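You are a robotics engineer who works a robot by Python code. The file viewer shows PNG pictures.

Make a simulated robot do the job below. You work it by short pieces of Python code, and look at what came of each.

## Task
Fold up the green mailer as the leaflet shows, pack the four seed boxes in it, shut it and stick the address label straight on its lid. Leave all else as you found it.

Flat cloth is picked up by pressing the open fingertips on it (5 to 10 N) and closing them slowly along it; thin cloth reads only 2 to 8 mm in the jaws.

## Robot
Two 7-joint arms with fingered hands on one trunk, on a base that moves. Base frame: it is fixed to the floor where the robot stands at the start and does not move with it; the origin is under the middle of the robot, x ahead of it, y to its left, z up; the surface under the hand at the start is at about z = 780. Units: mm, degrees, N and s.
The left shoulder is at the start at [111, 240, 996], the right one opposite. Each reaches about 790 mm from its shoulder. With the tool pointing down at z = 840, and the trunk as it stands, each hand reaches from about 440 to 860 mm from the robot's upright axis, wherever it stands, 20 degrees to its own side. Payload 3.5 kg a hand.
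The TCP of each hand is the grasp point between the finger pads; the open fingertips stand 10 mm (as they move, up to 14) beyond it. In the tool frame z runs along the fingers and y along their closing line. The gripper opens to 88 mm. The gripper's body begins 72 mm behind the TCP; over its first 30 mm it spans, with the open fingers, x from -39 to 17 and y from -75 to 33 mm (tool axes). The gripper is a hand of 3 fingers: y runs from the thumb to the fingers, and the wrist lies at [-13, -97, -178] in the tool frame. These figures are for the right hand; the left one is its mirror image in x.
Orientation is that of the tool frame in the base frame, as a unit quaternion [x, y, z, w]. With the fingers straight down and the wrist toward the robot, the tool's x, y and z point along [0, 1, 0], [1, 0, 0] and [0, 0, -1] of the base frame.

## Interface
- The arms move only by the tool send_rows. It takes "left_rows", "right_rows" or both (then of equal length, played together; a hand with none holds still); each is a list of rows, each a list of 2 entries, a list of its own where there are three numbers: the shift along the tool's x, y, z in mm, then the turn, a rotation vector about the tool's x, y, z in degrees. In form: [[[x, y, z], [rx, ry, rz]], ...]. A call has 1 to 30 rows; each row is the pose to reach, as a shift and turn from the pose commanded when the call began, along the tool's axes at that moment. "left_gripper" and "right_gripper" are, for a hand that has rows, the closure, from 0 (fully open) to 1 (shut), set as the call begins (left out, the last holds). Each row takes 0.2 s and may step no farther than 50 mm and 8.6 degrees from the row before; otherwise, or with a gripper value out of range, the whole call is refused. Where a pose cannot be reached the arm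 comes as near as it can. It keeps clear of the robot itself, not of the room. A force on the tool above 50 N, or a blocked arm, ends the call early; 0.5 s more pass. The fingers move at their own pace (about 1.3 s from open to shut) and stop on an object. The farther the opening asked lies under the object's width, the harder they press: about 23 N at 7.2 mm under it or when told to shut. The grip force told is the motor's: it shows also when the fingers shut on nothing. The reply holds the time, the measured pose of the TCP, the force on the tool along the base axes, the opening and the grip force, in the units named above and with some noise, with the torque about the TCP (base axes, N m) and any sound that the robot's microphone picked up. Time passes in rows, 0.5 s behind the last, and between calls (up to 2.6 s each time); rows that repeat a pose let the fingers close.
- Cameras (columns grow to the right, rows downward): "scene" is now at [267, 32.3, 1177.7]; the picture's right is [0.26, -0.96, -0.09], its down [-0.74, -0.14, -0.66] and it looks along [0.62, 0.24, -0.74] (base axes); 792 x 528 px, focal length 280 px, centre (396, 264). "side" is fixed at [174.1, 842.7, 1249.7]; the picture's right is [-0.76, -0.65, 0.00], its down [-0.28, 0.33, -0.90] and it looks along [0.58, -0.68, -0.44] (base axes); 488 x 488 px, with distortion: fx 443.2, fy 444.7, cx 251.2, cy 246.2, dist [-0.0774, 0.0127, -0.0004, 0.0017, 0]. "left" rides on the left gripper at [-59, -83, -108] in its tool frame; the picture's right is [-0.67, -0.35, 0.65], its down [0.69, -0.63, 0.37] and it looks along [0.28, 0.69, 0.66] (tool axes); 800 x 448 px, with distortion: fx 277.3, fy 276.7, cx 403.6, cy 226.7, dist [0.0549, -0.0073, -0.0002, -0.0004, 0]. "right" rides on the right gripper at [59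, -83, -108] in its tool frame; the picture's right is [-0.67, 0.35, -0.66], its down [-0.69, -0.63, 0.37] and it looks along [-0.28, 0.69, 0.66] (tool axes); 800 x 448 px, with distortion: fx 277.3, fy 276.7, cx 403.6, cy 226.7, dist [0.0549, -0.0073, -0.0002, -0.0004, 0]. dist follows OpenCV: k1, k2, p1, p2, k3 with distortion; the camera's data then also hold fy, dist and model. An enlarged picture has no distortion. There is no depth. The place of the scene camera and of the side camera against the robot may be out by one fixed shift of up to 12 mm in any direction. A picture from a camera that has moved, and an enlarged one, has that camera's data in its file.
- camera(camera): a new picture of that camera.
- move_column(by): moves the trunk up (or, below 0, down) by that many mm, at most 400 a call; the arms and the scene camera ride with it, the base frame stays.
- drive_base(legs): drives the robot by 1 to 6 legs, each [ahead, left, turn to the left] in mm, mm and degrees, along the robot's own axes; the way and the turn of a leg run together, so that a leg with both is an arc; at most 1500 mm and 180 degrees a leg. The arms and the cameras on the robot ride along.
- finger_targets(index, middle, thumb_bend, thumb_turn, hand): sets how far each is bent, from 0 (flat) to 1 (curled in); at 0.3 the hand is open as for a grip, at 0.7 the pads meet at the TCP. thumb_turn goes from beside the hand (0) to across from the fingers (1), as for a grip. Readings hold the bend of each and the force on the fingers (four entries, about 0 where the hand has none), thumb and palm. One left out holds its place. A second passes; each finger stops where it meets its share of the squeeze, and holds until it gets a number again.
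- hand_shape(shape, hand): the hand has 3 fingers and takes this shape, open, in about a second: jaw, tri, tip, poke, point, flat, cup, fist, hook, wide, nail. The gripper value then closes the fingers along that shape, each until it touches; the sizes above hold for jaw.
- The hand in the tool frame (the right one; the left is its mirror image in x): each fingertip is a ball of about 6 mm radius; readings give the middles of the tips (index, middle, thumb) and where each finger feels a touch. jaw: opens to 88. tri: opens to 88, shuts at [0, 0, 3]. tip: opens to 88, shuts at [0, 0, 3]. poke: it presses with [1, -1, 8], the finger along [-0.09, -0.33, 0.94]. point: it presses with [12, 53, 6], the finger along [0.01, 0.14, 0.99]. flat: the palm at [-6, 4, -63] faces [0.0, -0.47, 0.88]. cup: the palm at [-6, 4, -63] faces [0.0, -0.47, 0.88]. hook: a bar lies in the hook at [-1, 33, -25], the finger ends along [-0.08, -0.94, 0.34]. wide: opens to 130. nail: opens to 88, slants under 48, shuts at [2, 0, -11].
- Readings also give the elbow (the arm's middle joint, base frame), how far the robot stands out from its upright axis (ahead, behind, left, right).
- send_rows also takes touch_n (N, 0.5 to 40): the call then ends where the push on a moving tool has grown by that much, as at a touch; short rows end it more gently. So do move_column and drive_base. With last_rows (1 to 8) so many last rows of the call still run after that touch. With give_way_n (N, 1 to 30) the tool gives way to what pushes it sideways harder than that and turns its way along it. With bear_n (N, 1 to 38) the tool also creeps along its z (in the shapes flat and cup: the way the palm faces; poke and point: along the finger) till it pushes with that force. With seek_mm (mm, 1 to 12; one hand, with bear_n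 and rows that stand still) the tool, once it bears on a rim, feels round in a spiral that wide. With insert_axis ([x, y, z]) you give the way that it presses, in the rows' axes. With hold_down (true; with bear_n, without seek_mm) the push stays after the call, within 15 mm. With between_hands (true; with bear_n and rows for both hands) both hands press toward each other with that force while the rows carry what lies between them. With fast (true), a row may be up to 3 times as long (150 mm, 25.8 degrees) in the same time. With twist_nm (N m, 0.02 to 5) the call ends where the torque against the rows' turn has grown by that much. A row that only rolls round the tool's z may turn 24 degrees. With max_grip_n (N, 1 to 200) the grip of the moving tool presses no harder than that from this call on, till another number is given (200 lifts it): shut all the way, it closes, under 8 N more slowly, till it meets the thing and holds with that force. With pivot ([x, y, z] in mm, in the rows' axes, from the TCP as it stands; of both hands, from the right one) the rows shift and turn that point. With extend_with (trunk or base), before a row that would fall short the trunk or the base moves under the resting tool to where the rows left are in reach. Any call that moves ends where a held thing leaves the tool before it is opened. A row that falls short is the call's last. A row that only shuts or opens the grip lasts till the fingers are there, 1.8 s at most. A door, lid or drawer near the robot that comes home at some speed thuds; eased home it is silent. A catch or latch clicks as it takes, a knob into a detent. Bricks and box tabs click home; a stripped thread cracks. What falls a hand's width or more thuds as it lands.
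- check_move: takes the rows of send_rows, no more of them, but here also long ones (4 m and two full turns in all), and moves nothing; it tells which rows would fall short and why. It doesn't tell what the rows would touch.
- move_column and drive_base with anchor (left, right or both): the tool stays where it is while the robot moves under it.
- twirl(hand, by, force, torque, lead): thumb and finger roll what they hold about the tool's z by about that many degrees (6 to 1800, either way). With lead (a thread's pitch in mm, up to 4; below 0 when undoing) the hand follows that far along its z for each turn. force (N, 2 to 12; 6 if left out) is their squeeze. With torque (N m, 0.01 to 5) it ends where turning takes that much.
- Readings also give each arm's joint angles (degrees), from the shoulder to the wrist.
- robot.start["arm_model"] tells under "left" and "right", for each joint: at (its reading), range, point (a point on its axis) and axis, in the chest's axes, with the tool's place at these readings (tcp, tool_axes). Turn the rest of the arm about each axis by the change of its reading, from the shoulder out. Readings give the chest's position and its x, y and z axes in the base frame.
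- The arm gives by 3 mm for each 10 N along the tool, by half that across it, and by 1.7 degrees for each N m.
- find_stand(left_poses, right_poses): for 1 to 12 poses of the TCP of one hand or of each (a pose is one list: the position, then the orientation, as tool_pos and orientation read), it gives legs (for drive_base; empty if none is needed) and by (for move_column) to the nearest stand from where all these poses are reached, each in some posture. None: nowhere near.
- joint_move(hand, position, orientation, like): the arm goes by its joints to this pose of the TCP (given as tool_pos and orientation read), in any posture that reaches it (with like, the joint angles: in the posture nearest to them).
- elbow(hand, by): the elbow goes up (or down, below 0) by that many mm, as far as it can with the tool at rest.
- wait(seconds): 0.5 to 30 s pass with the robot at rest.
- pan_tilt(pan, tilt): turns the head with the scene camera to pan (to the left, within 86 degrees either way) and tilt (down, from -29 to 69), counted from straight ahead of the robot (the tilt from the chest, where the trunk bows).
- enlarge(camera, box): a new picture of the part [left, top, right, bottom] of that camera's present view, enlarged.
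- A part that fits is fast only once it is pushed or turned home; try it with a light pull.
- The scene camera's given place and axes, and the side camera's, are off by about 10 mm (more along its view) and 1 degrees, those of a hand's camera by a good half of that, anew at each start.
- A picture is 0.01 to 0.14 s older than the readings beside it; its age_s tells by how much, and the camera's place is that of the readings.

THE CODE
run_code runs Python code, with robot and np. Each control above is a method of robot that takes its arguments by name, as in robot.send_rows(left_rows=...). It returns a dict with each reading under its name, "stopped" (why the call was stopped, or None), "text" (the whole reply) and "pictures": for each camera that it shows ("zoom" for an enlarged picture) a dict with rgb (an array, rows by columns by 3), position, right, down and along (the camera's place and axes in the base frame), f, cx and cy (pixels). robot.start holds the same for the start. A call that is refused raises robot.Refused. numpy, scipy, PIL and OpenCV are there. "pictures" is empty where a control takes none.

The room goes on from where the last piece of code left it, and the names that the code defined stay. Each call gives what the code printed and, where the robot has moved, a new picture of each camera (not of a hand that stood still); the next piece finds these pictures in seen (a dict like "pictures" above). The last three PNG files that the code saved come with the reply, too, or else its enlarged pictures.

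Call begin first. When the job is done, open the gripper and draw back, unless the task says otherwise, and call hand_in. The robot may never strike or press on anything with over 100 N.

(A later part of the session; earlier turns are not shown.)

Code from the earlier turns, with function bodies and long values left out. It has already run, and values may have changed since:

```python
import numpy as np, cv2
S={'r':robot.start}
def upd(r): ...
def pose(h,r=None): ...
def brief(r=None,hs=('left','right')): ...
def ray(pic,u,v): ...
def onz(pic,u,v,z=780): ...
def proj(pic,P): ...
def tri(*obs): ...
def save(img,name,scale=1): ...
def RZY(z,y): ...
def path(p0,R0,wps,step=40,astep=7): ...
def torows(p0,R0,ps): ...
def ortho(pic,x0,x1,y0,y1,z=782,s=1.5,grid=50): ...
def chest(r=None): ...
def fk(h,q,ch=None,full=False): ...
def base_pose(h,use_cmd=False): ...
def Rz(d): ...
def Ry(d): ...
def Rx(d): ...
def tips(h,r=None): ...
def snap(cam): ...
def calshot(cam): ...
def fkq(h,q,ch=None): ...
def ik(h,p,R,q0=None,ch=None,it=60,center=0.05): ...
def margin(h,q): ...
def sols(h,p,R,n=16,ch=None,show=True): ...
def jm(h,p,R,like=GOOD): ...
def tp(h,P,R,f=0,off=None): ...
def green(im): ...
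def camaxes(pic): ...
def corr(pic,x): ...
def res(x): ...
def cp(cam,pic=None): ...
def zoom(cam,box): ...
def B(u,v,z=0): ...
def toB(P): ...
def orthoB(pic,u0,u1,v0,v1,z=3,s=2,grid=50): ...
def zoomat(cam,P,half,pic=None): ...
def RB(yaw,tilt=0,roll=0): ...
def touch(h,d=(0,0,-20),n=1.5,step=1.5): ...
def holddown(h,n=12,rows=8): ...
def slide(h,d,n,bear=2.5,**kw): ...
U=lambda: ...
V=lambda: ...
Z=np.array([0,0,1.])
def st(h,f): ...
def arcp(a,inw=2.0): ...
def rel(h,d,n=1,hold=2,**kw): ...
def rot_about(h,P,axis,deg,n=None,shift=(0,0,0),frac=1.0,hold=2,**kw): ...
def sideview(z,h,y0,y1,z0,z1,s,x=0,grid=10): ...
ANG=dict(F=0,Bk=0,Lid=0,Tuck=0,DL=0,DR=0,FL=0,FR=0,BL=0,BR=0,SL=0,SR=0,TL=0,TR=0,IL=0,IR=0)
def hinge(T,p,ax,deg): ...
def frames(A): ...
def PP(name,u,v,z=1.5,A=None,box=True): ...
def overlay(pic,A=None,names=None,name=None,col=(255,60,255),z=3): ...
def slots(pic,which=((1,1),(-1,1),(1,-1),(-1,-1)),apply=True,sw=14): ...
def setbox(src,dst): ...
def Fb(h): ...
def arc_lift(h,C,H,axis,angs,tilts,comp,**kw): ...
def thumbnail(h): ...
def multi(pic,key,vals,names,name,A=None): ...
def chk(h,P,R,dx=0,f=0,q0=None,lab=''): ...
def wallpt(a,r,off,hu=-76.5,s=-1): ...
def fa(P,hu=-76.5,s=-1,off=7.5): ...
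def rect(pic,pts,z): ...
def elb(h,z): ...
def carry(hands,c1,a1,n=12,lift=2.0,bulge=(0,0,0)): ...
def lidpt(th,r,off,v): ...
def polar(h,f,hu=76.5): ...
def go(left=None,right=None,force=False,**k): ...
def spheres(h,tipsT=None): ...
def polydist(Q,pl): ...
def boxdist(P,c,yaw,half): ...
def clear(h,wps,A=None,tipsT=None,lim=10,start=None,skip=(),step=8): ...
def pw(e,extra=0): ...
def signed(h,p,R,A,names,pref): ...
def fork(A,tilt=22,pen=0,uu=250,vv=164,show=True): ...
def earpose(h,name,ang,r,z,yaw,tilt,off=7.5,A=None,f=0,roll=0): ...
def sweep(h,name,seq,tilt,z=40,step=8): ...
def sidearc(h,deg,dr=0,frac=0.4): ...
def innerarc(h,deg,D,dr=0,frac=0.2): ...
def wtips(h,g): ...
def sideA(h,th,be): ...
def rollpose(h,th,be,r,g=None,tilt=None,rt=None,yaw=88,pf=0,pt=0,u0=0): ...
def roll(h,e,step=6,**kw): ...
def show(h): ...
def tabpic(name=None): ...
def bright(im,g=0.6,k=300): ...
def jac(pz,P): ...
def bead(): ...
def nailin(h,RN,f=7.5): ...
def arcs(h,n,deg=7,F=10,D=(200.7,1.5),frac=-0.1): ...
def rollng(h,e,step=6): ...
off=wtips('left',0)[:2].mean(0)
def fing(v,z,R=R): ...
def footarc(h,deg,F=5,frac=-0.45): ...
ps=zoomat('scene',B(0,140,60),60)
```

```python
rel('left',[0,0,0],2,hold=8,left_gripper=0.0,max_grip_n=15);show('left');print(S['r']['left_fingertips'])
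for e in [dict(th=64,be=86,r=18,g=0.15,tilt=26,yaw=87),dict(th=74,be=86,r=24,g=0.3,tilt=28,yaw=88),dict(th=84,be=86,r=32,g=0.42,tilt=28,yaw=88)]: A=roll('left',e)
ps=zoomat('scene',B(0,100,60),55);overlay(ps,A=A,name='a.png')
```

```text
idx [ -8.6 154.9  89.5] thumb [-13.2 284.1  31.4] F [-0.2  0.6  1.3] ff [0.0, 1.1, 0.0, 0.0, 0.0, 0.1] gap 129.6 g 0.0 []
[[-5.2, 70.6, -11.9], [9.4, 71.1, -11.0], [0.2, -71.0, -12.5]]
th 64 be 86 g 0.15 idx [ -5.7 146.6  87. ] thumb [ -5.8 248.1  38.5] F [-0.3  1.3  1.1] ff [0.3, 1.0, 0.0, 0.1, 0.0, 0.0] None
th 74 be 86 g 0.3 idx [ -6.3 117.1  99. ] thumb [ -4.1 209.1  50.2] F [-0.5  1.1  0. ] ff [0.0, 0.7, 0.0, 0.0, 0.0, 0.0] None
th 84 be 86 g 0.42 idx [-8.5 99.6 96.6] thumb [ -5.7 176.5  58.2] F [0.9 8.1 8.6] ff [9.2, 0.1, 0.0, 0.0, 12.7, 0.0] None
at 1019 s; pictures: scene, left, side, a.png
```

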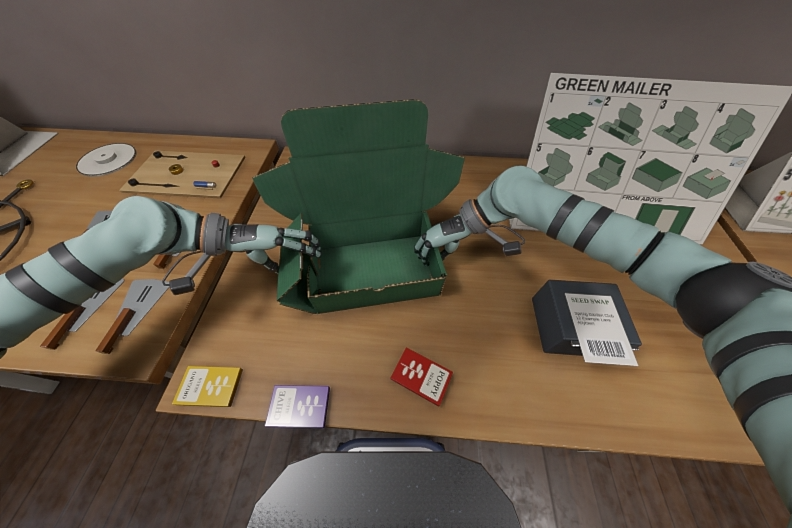

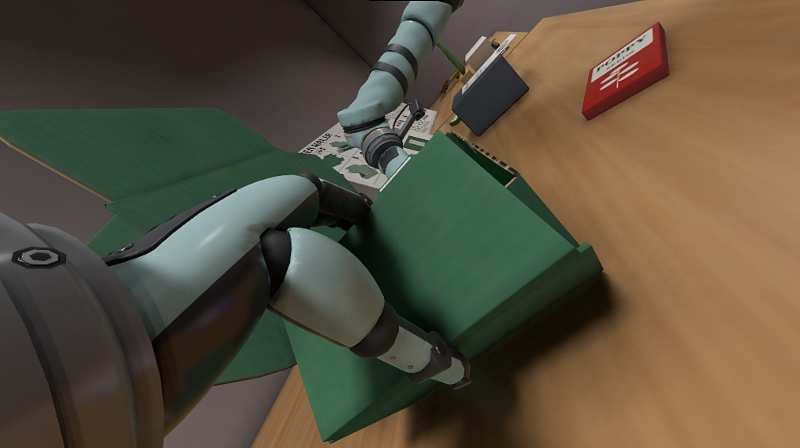

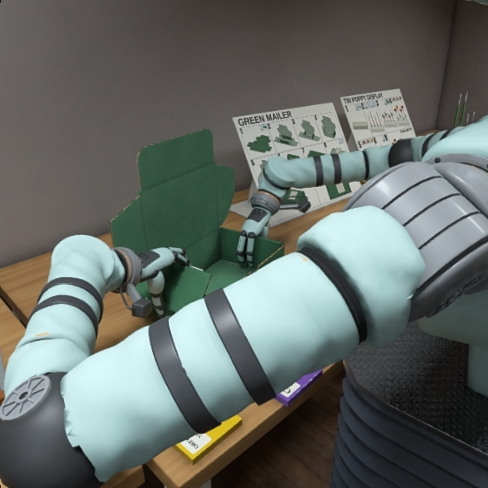

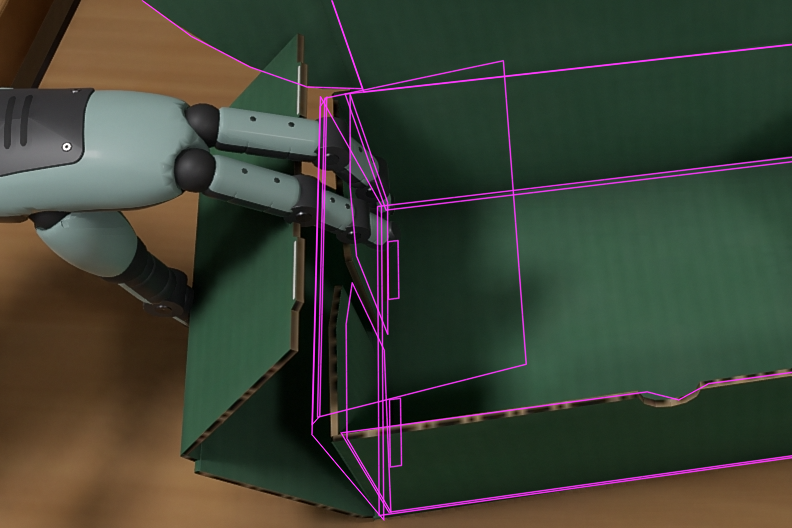

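```python
rel('left',[0,0,4],2,hold=5,left_gripper=0.1);show('left')
rel('left',[0,8,70],7);show('left')
go(left=[(B(-10,310,170),RB(-86,8))],step=20,quiet=True,left_gripper=0)
for i in range(2): upd(robot.finger_targets(thumb_bend=0.69,hand='left'));print(S['r']['left_fingertips'],S['r']['left_bend'])
ps=zoomat('scene',B(0,160,60),60);multi(ps,'SL',[20,30,40],['SL','IL'],'a.png',A={'TL':38,'IL':38})
show('right')
```

```text
idx [-10.7  80.9 117.1] thumb [ -8.9 196.5  57.9] F [0.1 0.6 0.5] ff [0.1, 0.0, 0.0, 0.0, 1.0, 0.0] gap 118.0 g 0.1 []
idx [ -9.5  88.7 188. ] thumb [ -6.8 202.2 129.2] F [-1.3  0.2  0.8] ff [0.1, 0.0, 0.0, 0.0, 0.1, 0.1] gap 116.3 g 0.1 []
[[-5.3, 70.0, -12.6], [10.2, 70.5, -10.8], [7.1, -26.2, 4.8]] [0.13, 0.15, 0.33, 1.0]
[[-5.3, 70.0, -12.6], [10.2, 70.5, -10.8], [7.5, -20.5, 4.5]] [0.13, 0.15, 0.33, 1.0]
idx [  -2.5 -106.    16. ] thumb [   0.5 -122.6   13.6] F [-1.2 -2.9 14.1] ff [4.9, 3.4, 0.0, 0.0, 10.7, 10.7] gap 6.0 g 10.0 []
at 1027 s; pictures: scene, left, side, a.png
```

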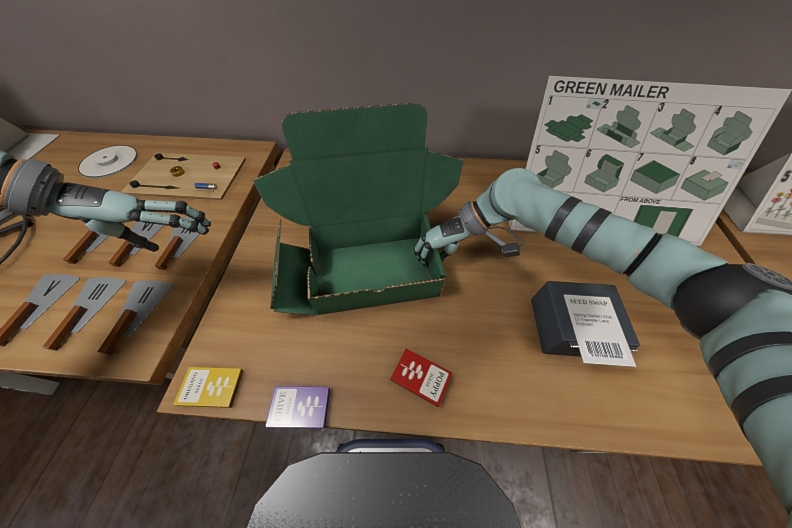

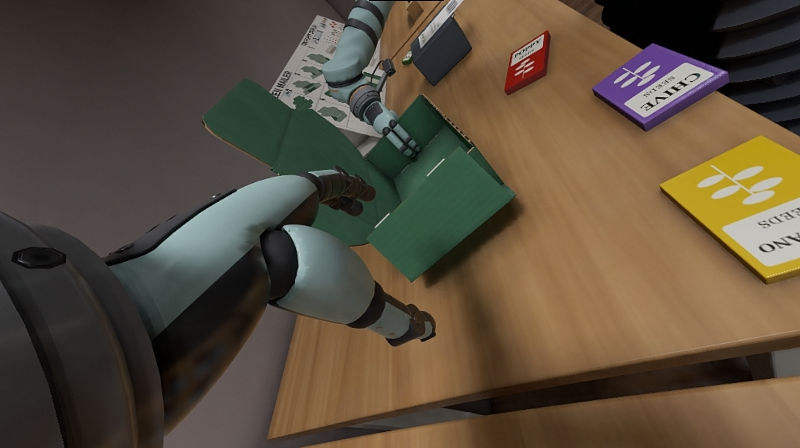

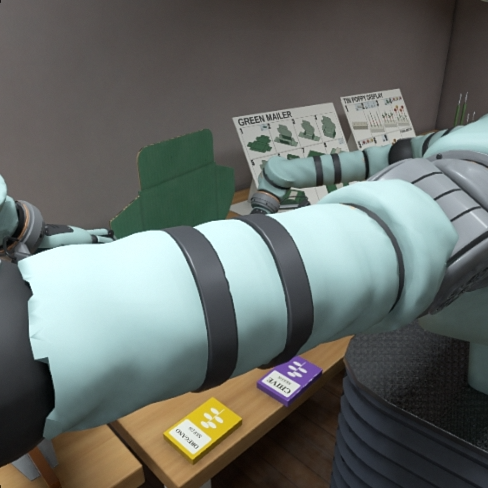

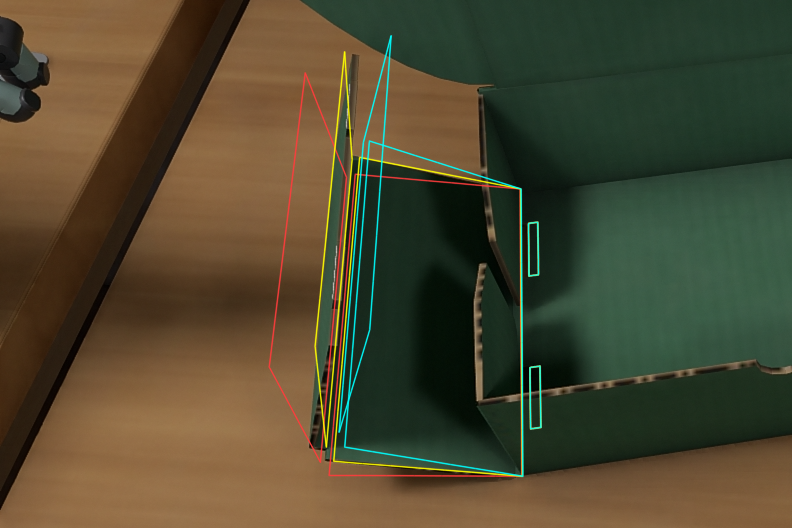

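```python
ANG.update(SL=30,TL=41,IL=41)
for i in range(2): upd(robot.finger_targets(thumb_bend=0.8,hand='left'));print(S['r']['left_fingertips'],S['r']['left_bend'])
p,R,g,tilt,A,t=rollpose('left',th=30,be=82,r=10,g=0,tilt=12,yaw=87)
print(toB(p+R.apply(t[0])))
w=[(p+V()*45+Z*40,R),(p+V()*22+Z*4,R,12),(p+V()*9+Z*1,R,6)]
clear('left',w,lim=20)
go(left=w,step=20,touch_n=4)
for i in range(12):
    rel('left',[0,-2.5 if sum(S['r']['left_finger forces'][:2])<0.8 else -1.2,-0.3],2);show('left')
    if sum(S['r']['left_finger forces'][:2])>2.5 or i>7: break
print(S['r']['left_touch'])
ps=zoomat('scene',B(0,160,60),60);multi(ps,'SL',[30,35,40],['SL'],'a.png')
```

```text
[[-5.3, 70.0, -12.6], [10.2, 70.5, -10.8], [5.0, -9.7, 4.2]] [0.13, 0.15, 0.84, 1.0]
[[-5.3, 70.0, -12.6], [10.2, 70.5, -10.8], [1.9, 2.1, 0.0]] [0.13, 0.15, 0.79, 1.0]
[ -6.9 192.9  58.1]
  clear left {'TL': (9.6, 'mid3', '21/21'), 'IL': (8.6, 'mid3', '21/21'), 'SL': (15.6, 'mid3', '21/21')}
t 1035.6 stopped: None
  left p [652.3, 573.0, 811.5] z [0.04, -0.2, -0.98] y [0.19, -0.96, 0.2] F [-0.5, -0.2, 1.2] gap 46.3 g 0.0 ff [0.1, 0.0, 0.1, 0.0, 0.0, 0.0]
idx [ -7.9 200.1  59. ] thumb [  2.  257.6  40.9] F [-0.1  0.3  1.3] ff [0.0, 0.0, 0.0, 0.1, 0.0, 0.0] gap 46.3 g 0.1 []
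idx [ -8.3 199.2  59.2] thumb [  1.4 256.7  40.8] F [0.8 2.3 1. ] ff [2.0, 0.5, 0.0, 0.0, 0.1, 0.0] gap 45.8 g 1.2 []
idx [ -7.6 197.2  59. ] thumb [  2.2 254.6  40.5] F [-0.2  3.1  2.5] ff [2.1, 1.9, 0.0, 0.1, 0.1, 0.1] gap 45.7 g 2.1 []
[[-7.7, 76.3, -8.6], [6.1, 74.1, -5.8], None]
at 1038 s; pictures: scene, left, side, a.png
```

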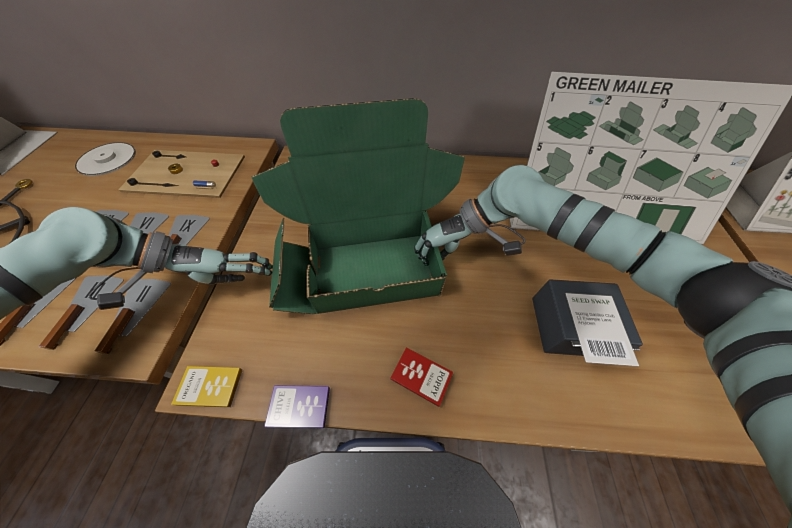

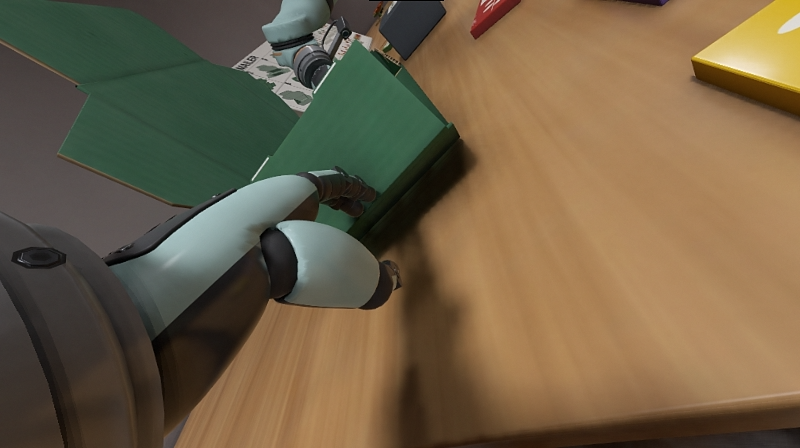

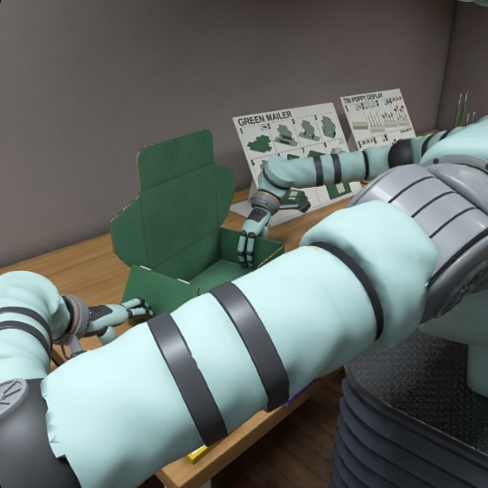

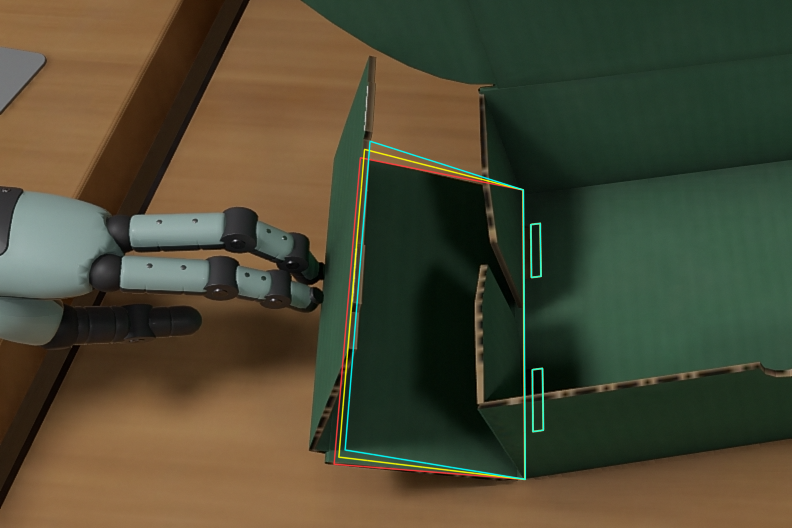

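```python
for i in range(8):
    f=footarc('left',7,4.2,frac=-0.2)
    if f<0.8 or f>10: break
print(np.degrees(np.arcsin(pose('left')[1].apply([0,1,0])[2])))
ps=zoomat('scene',B(0,110,60),55);multi(ps,'SL',[70,80,90],['SL'],'a.png')
```

```text
idx [ -8.  189.1  67.7] thumb [  1.9 246.1  47.8] F [-0.   3.3  3. ] ff [0.0, 4.4, 0.1, 0.0, 0.1, 0.0] gap 45.8 g 2.5 []
idx [ -8.3 180.9  75.2] thumb [  2.2 236.9  54.7] F [-0.7  1.7  1.4] ff [0.0, 2.1, 0.0, 0.1, 0.0, 0.1] gap 46.4 g 1.2 []
idx [ -7.2 170.8  82.6] thumb [  3.1 226.2  60.5] F [-0.9  2.2  3.1] ff [0.0, 3.5, 0.0, 0.1, 0.2, 0.0] gap 46.4 g 2.1 []
idx [ -7.9 159.3  87.1] thumb [  2.5 214.3  63.9] F [0.4 2.2 2.6] ff [0.0, 3.5, 0.0, 0.0, 0.0, 0.1] gap 46.4 g 1.7 []
idx [ -8.9 150.3  90.7] thumb [  1.4 204.6  66. ] F [-0.6  0.9  1.8] ff [0.2, 2.6, 0.1, 0.0, 0.0, 0.0] gap 46.3 g 1.4 []
idx [ -8.4 137.3  93.4] thumb [  2.3 190.9  67.5] F [-0.2  0.9  1.9] ff [0.4, 1.6, 0.1, 0.0, 0.0, 0.0] gap 46.6 g 0.7 []
idx [ -7.7 124.6  93.1] thumb [  2.7 178.9  65.8] F [1.2 1.6 2.7] ff [1.0, 1.6, 0.0, 0.0, 0.0, 0.0] gap 46.8 g 0.8 []
idx [ -8.1 115.9  91.8] thumb [  2.4 168.4  62.4] F [0.  1.6 2.5] ff [1.1, 1.7, 0.0, 0.0, 0.0, 0.0] gap 47.2 g 1.2 []
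23.47894762818222
at 1046 s; pictures: scene, left, side, a.png
```

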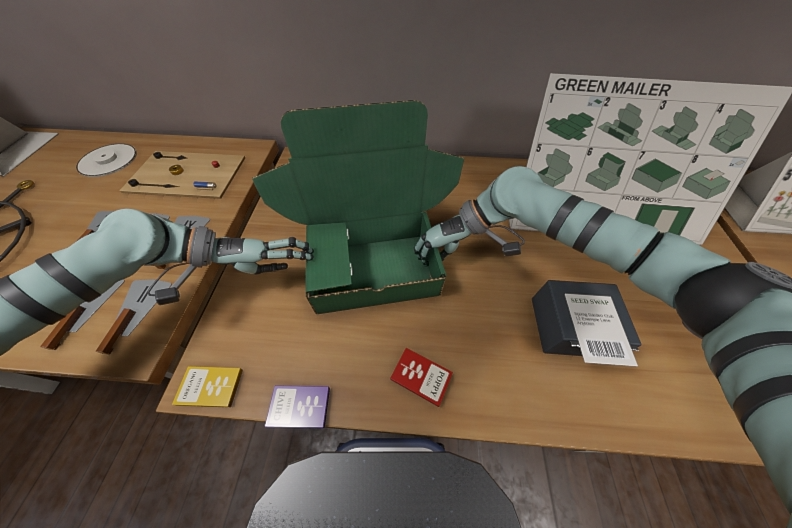

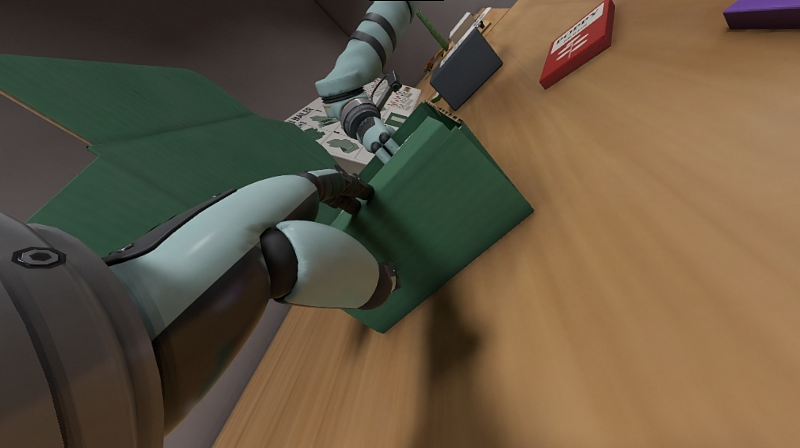

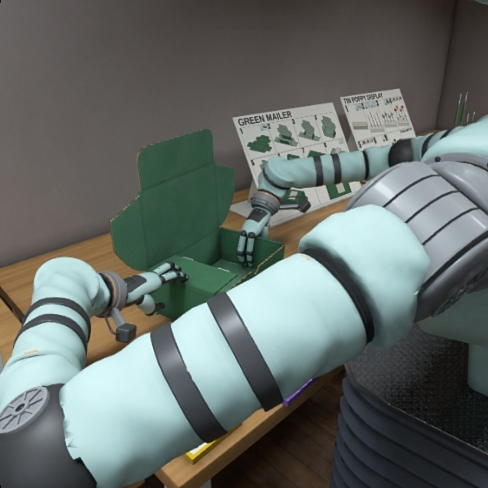

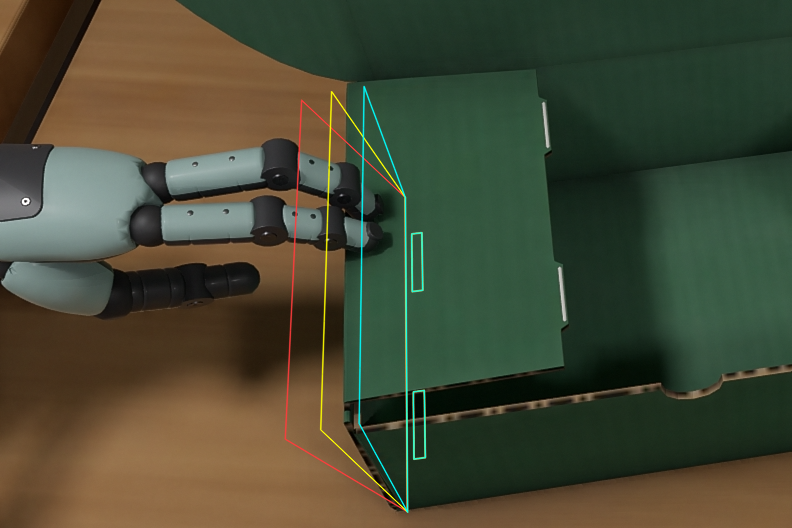

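```python
for d in ([0,-10,-3],[0,-10,-3],[0,-10,-3],[0,-6,-2]):
    rel('left',d,3,hold=1);show('left')
    if S['r']['left_finger forces'][4]>2: break
ps=zoomat('scene',B(0,100,60),55);overlay(ps,A=sideA('left',90,100),name='a.png',names=['SL','IL'])
```

```text
idx [ -8.3 105.6  87.6] thumb [  2.1 158.1  58.1] F [-0.7  0.5  3.6] ff [1.2, 1.8, 0.1, 0.0, 0.0, 0.1] gap 47.2 g 1.6 []
idx [-10.3  94.1  83.4] thumb [  1.  147.3  54.5] F [ 1.  -1.1  2. ] ff [0.8, 1.1, 0.0, 0.0, 0.0, 0.0] gap 47.2 g 1.4 []
idx [-8.9 84.2 81. ] thumb [  1.8 137.1  52.8] F [0.2 0.8 1. ] ff [0.4, 0.8, 0.0, 0.0, 0.0, 0.0] gap 46.9 g 0.3 []
idx [-8.5 77.9 78.2] thumb [  2.2 130.8  50. ] F [-0.9  0.2  0.4] ff [0.4, 0.6, 0.1, 0.1, 0.4, 0.0] gap 46.9 g 0.3 []
at 1050 s; pictures: scene, left, side, a.png
```

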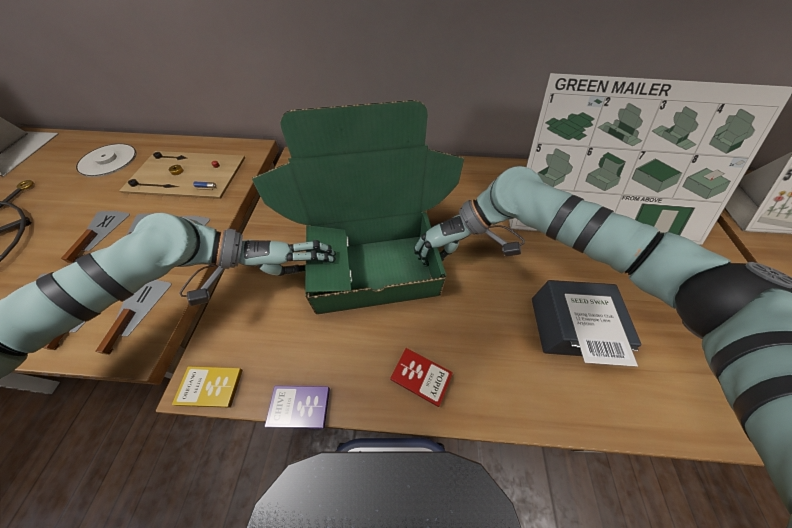

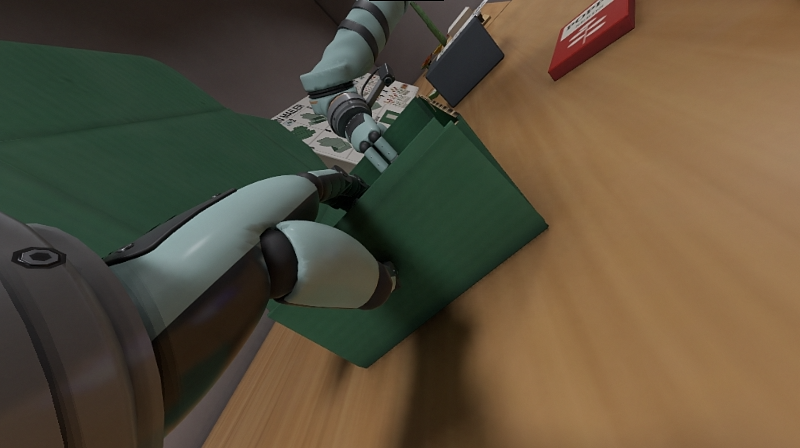

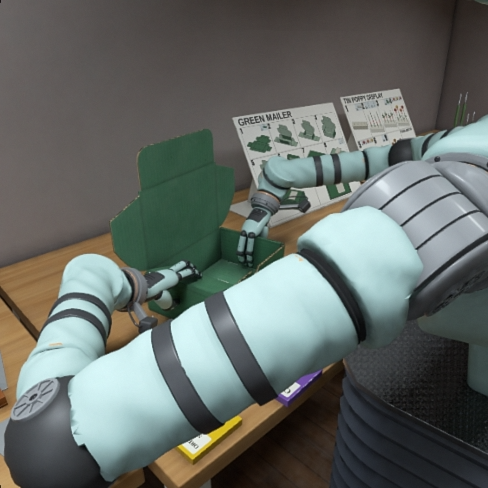

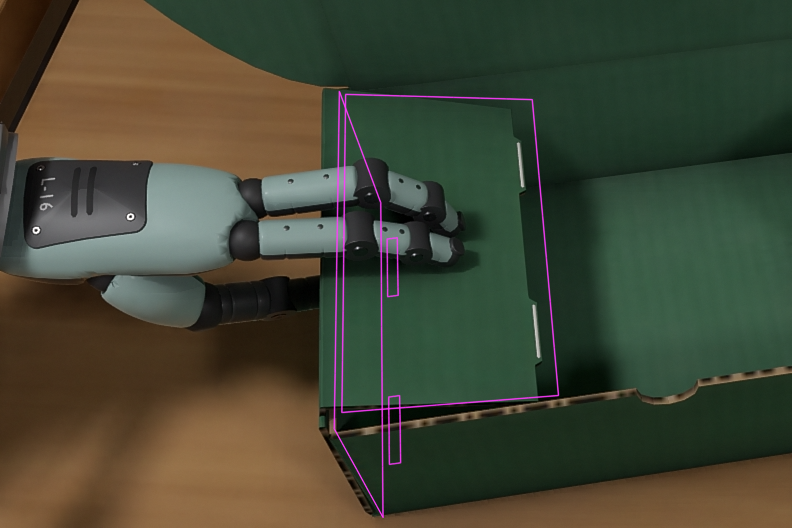

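```python
TH=np.array(S['r']['left_fingertips'][2])
def thumbat(v,z,tilt,step=4):
    go(left=[tp('left',B(1,v,z),RB(-88,tilt),off=TH)],step=step,astep=3,hold=1,quiet=True);show('left')
def fb(b):
    upd(robot.finger_targets(index=b,middle=b,hand='left'));show('left')
thumbat(129.5,51,14);thumbat(129,49,5)
fb(0.22);thumbat(129,45,3)
fb(0.29);thumbat(129,38,4)
ps=zoomat('scene',B(0,100,40),45);overlay(ps,A=sideA('left',90,150),name='a.png',names=['SL','IL'])
```

```text
idx [-9.7 72.8 71. ] thumb [  0.6 130.3  49.7] F [-0.5  0.7  1.4] ff [0.6, 0.4, 0.1, 0.0, 1.1, 0.0] gap 47.0 g 1.5 []
idx [-11.6  71.6  69.4] thumb [ -7.1 131.8  48.6] F [0.1 0.4 0.6] ff [0.4, 0.6, 0.0, 0.0, 1.0, 0.0] gap 48.0 g 1.0 []
idx [-16.8  74.4  65. ] thumb [ -4.9 130.8  48.8] F [ 0.3 -0.8  2. ] ff [1.3, 0.1, 0.0, 0.1, 0.4, 0.0] gap 44.6 g 1.4 []
idx [-15.5  74.9  66.4] thumb [ -8.2 132.2  49.6] F [0.6 0.  1. ] ff [1.2, 0.0, 0.0, 0.0, 0.6, 0.0] gap 44.8 g 0.6 []
idx [-9.5 81.8 59.9] thumb [-10.5 133.   48.8] F [0.2 0.8 1.2] ff [0.1, 1.2, 0.0, 0.0, 1.9, 0.0] gap 38.2 g 1.7 []
idx [-9.5 81.  42.8] thumb [-16.9 133.8  36.6] F [ 0.4 -0.9 -0.6] ff [0.1, 1.6, 0.0, 0.1, 0.3, 0.0] gap 39.6 g 0.9 []
at 1057 s; pictures: scene, left, side, a.png
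```

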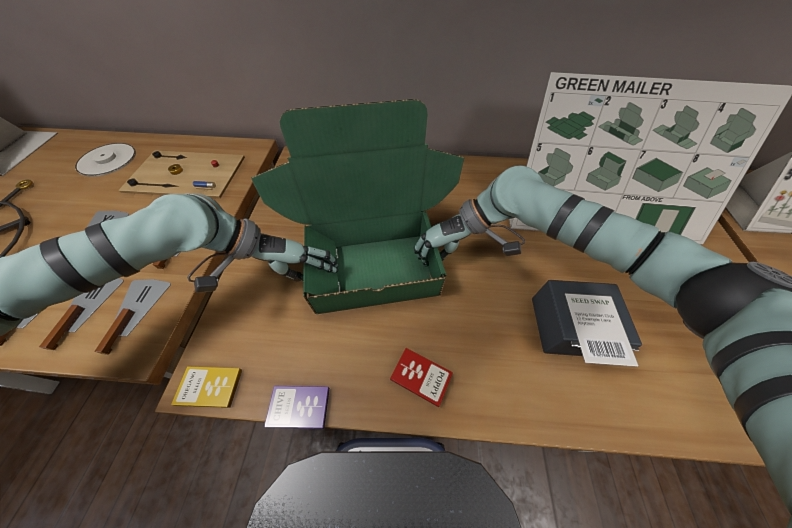

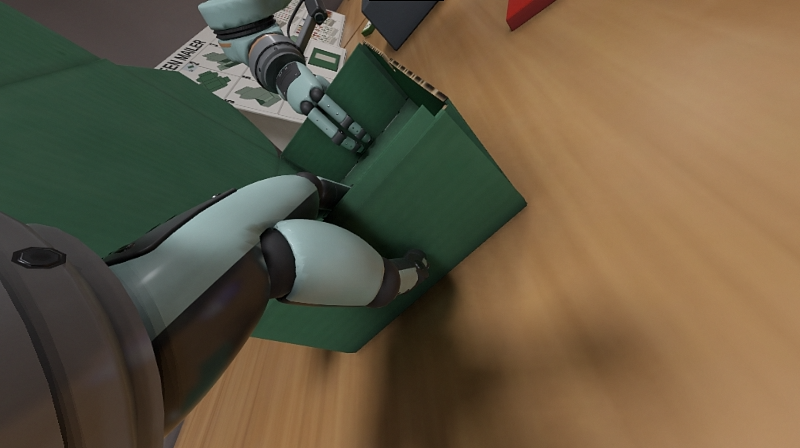

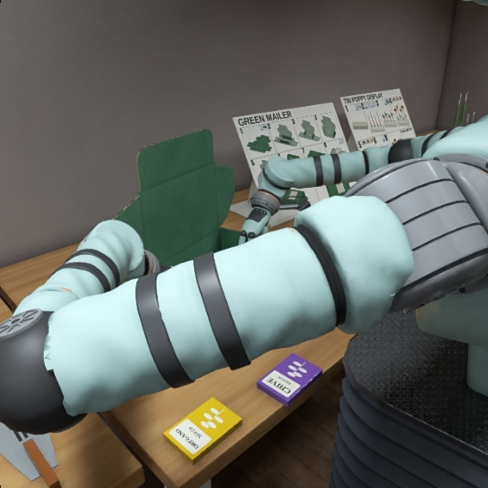

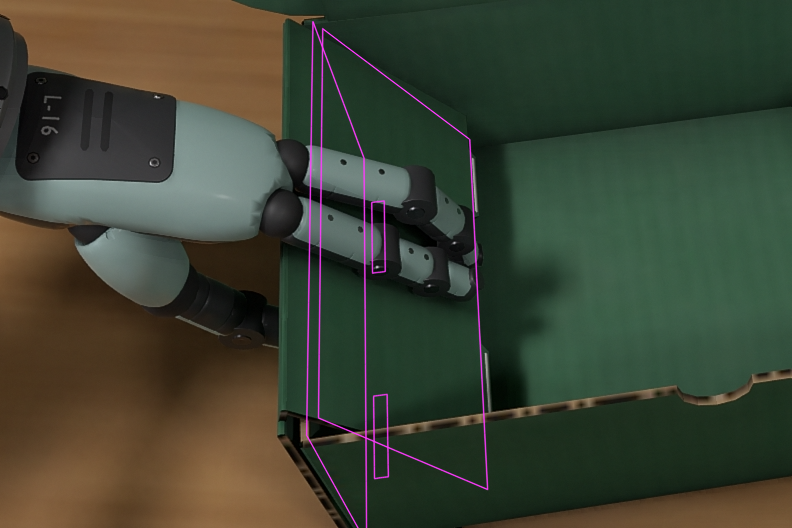

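```python
rel('left',[0,-6,0],2,hold=1);show('left')
p,R,g,tilt,A,t=rollpose('left',th=90,be=143,r=51,rt=40,pt=0)
print(g,tilt,toB(p),toB(pose('left')[0]))
go(left=[(p,R)],left_gripper=g,max_grip_n=15,step=25,hold=4,quiet=True);show('left')
ps=zoomat('scene',B(0,100,40),45);overlay(ps,A=A,name='a.png',names=['SL','IL'])
```

```text
idx [-9.5 75.4 41.7] thumb [-21.9 130.4  34. ] F [ 1.2  1.2 -0.1] ff [0.0, 1.2, 0.0, 0.1, 2.6, 0.0] gap 43.6 g 1.9 []
0.7000000000000001 3.0491268950793105 [ -3.  103.5  46.1] [ -6.7 133.7  31.8]
idx [-8.8 60.7 45.4] thumb [ -6.6 121.1  41.9] F [-1.1 12.5  1.5] ff [0.7, 0.0, 0.0, 0.1, 13.1, 0.1] gap 40.8 g 7.2 []
at 1060 s; pictures: scene, left, side, a.png
```

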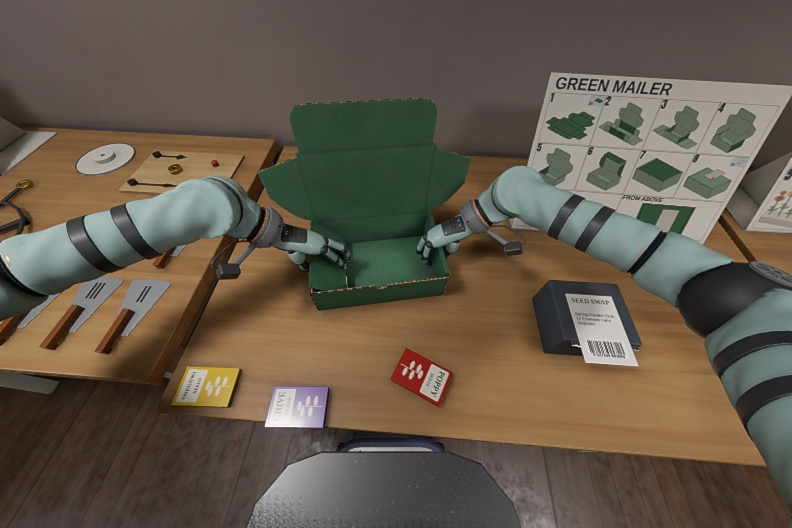

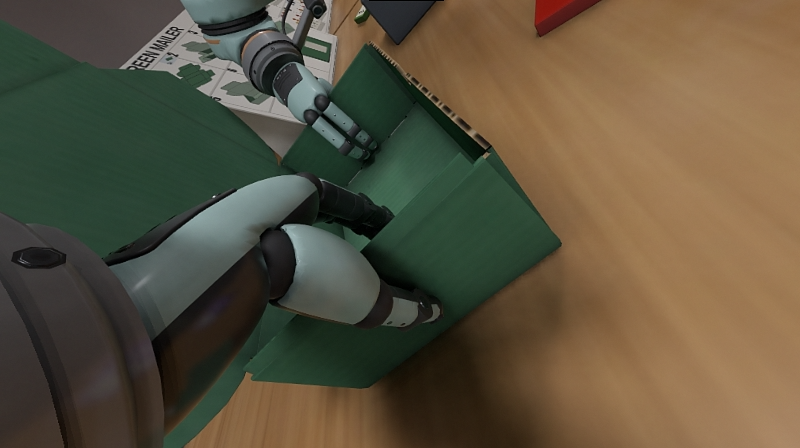

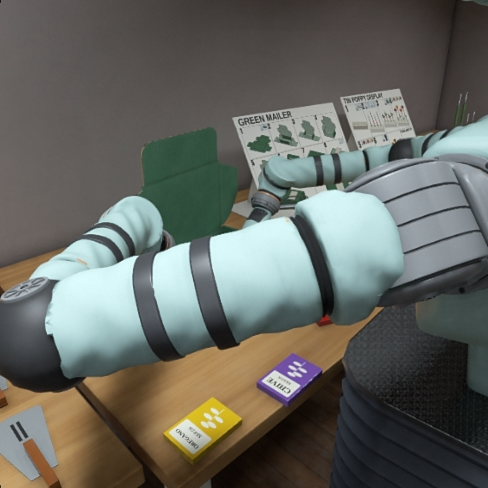

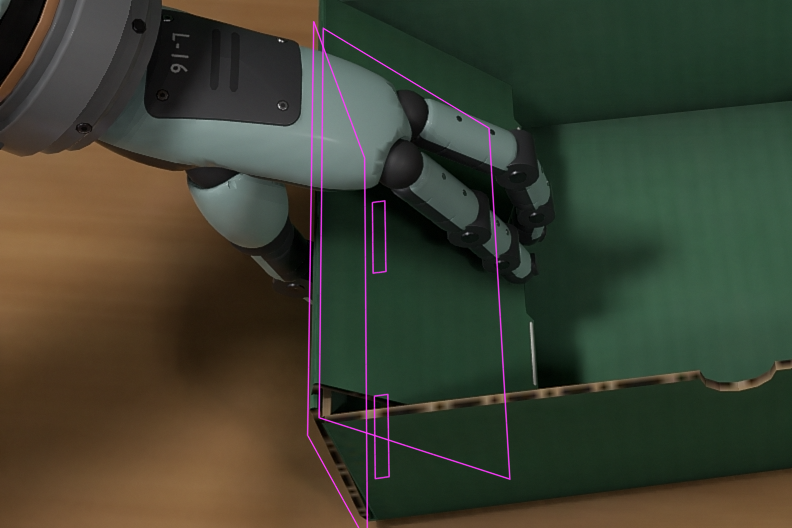

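```python
for i in range(4):
    rel('left',[0,3,-0.5],2,hold=2);show('left');print(S['r']['left_fingertips'])
    if Fb('left')[1]<4: break
show('right')
ps=zoomat('scene',B(0,100,40),45);overlay(ps,A=A,name='a.png',names=['SL','IL','F'])
```

```text
idx [-5.9 67.  44.8] thumb [ -6.  121.9  42. ] F [-0.2 13.   2.5] ff [0.9, 0.0, 0.0, 0.0, 13.7, 0.1] gap 42.6 g 10.3 []
[[-3.8, 42.3, 3.8], [9.2, 48.6, 2.4], [-2.1, -12.7, 3.8]]
idx [-5.7 68.6 47.6] thumb [ -5.6 121.8  44.2] F [-0.2  9.6  1.2] ff [1.2, 0.0, 0.1, 0.1, 11.0, 0.0] gap 41.3 g 9.2 []
[[-3.8, 42.3, 3.8], [9.4, 48.8, 2.4], [-1.8, -10.9, 4.3]]
idx [-6.6 68.7 44. ] thumb [ -7.8 122.9  41.4] F [0.7 6.9 0.7] ff [1.1, 0.0, 0.0, 0.0, 8.2, 0.0] gap 40.9 g 6.7 []
[[-2.8, 43.3, 4.0], [9.4, 48.8, 2.4], [-2.1, -11.0, 3.6]]
idx [-6.2 77.1 42.6] thumb [ -6.6 120.5  44.4] F [-0.4  9.   1.1] ff [1.7, 0.0, 0.1, 0.1, 11.5, 0.0] gap 40.6 g 9.4 []
[[-3.1, 38.2, 5.5], [9.1, 46.8, 2.9], [-1.9, -5.0, 1.3]]
idx [  -2.4 -114.3   13.6] thumb [   1.5 -130.5    9.5] F [  0.1 -11.9  11.8] ff [3.5, 0.8, 0.0, 0.0, 16.2, 1.3] gap 4.6 g 9.6 []
at 1065 s; pictures: scene, left, side, a.png
```

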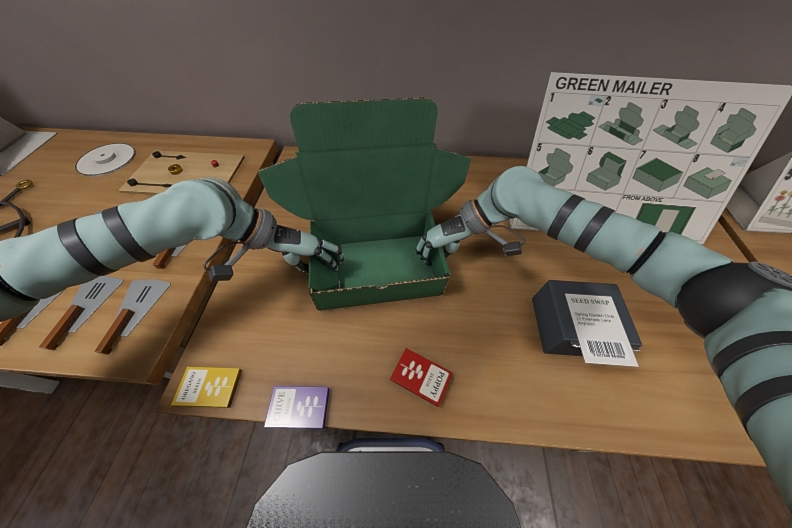

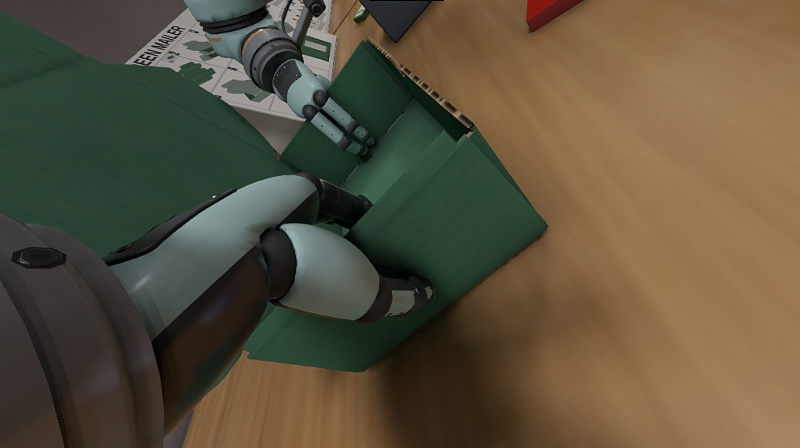

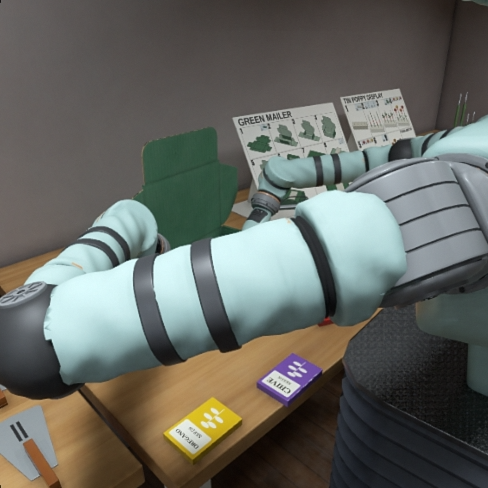

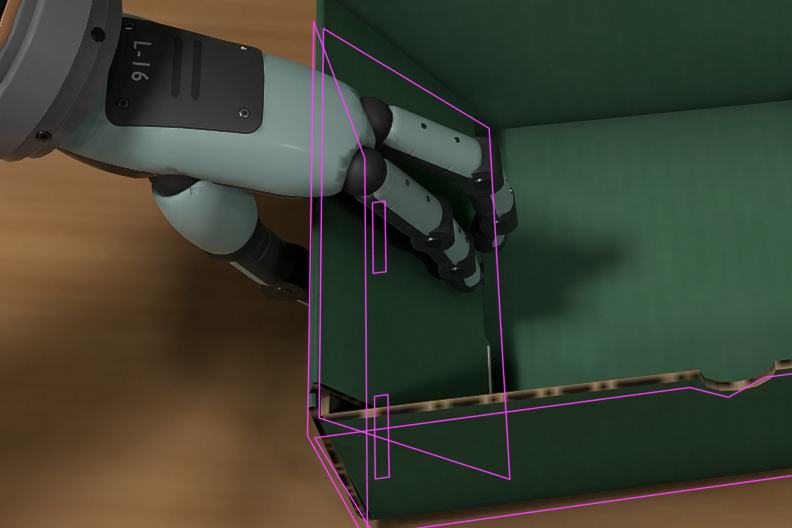

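```python
print(toB(pose('left')[0]))
rel('left',[0,0,2],1,hold=3,left_gripper=0.58);show('left');print(S['r']['left_fingertips'])
ps=zoomat('scene',B(0,100,40),45);overlay(ps,A=A,name='a.png',names=['SL','IL','F'])
show('right')
```

```text
[ -4.6 115.6  46. ]
idx [-6.7 69.2 46. ] thumb [ -3.4 148.   42.2] F [-0.1 -1.6  0.3] ff [0.2, 1.5, 0.0, 0.0, 0.0, 0.0] gap 69.0 g 0.0 []
[[-5.6, 45.5, 4.1], [9.7, 44.2, 3.4], [0.2, -33.3, 3.4]]
idx [  -3.2 -109.5   11.8] thumb [  -0.7 -126.1    9.4] F [ 0.1 -2.8 12.4] ff [4.7, 1.9, 0.1, 0.0, 14.5, 5.5] gap 4.5 g 10.3 []
at 1067 s; pictures: scene, left, side, a.png
```

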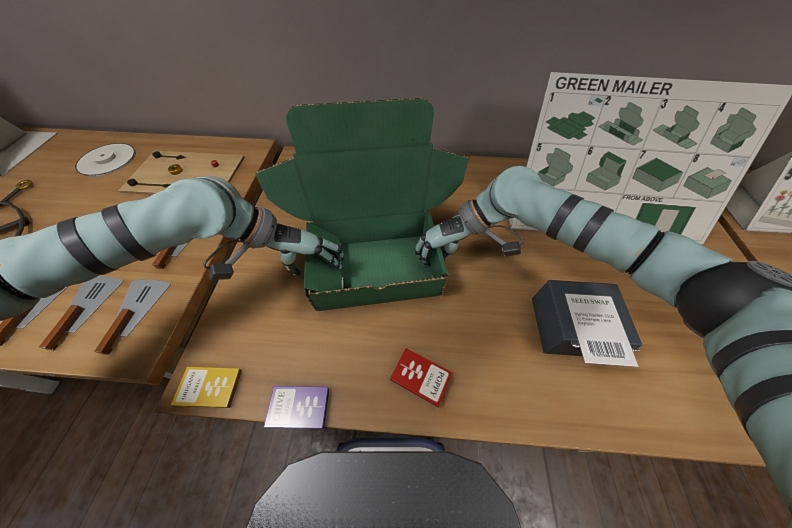

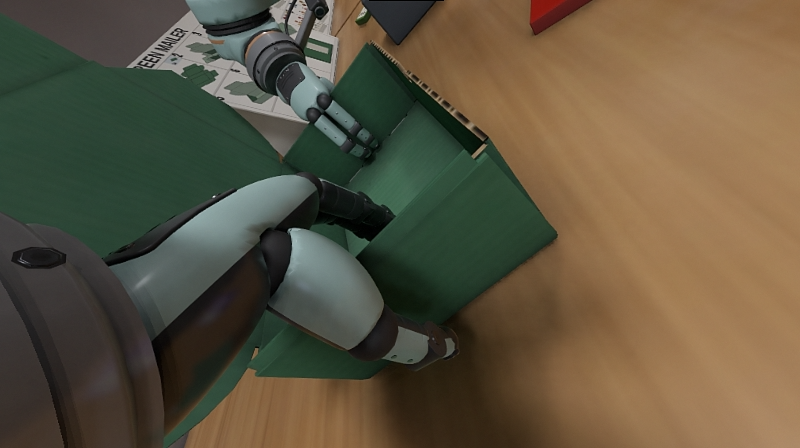

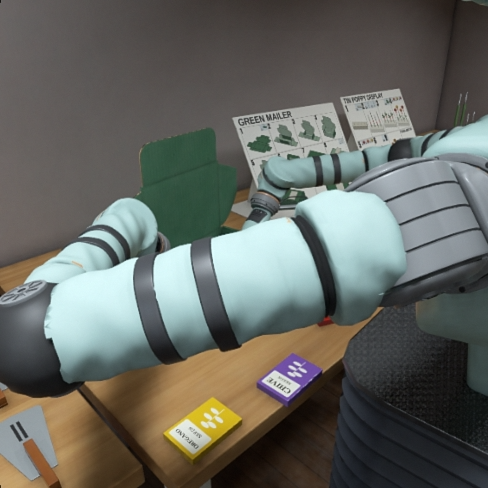

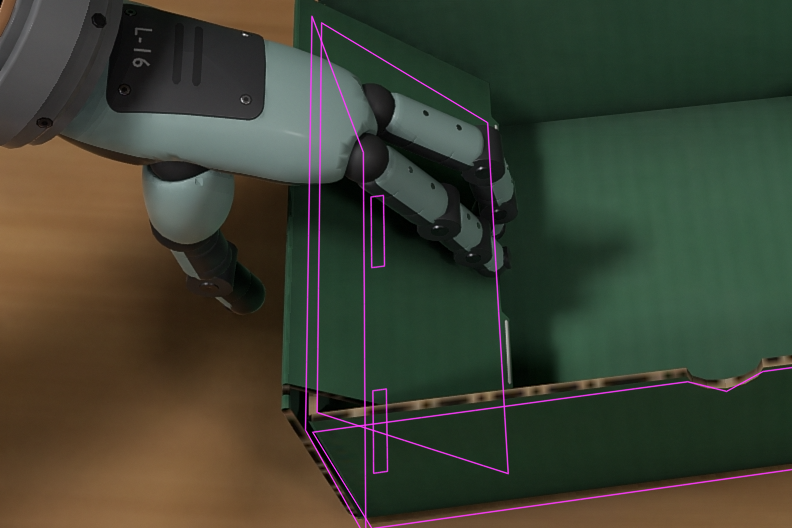

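```python
rel('left',[0,0,5],2,hold=1);show('left')
fb(0.41);rel('left',[0,-7,0],2,hold=1);show('left')
fb(0.47);rel('left',[0,-7,0],2,hold=1);show('left')
rel('left',[0,-5,-2],2,hold=1);show('left');print(S['r']['left_fingertips'])
ps=zoomat('scene',B(0,0,40),70);overlay(ps,A=A,name='a.png',names=['SL','IL','F','Bk','IR'])
```

```text
idx [-8.1 71.4 51.8] thumb [ -6.  147.4  47.3] F [ 0.2 -1.5  0.2] ff [0.9, 0.4, 0.1, 0.1, 0.0, 0.0] gap 66.7 g 0.0 []
idx [-9.  79.3 50.9] thumb [ -6.1 147.7  47.4] F [ 0.5 -1.9  1.7] ff [1.2, 0.0, 0.0, 0.0, 0.1, 0.0] gap 54.9 g 0.5 []
idx [-9.5 74.  51.7] thumb [ -6.6 142.5  48.2] F [0.1 0.3 1. ] ff [0.8, 0.1, 0.1, 0.0, 0.1, 0.1] gap 54.5 g 0.9 []
idx [-7.  75.8 52. ] thumb [ -4.6 141.2  47.5] F [ 0.2 -0.8  1. ] ff [0.0, 1.1, 0.0, 0.0, 0.1, 0.0] gap 51.2 g 0.9 []
idx [-6.2 71.2 52. ] thumb [ -4.2 135.1  47.7] F [ 0.8 -0.   0. ] ff [0.2, 0.5, 0.0, 0.1, 0.0, 0.1] gap 50.4 g 0.3 []
idx [-6.8 66.7 50.3] thumb [ -4.1 129.9  45.9] F [0.1 0.7 0.5] ff [0.0, 0.4, 0.1, 0.0, 0.2, 0.0] gap 50.8 g 0.1 []
[[-4.6, 30.0, 2.6], [9.4, 31.9, 4.5], [0.2, -33.3, 3.4]]
at 1075 s; pictures: scene, left, side, a.png
```

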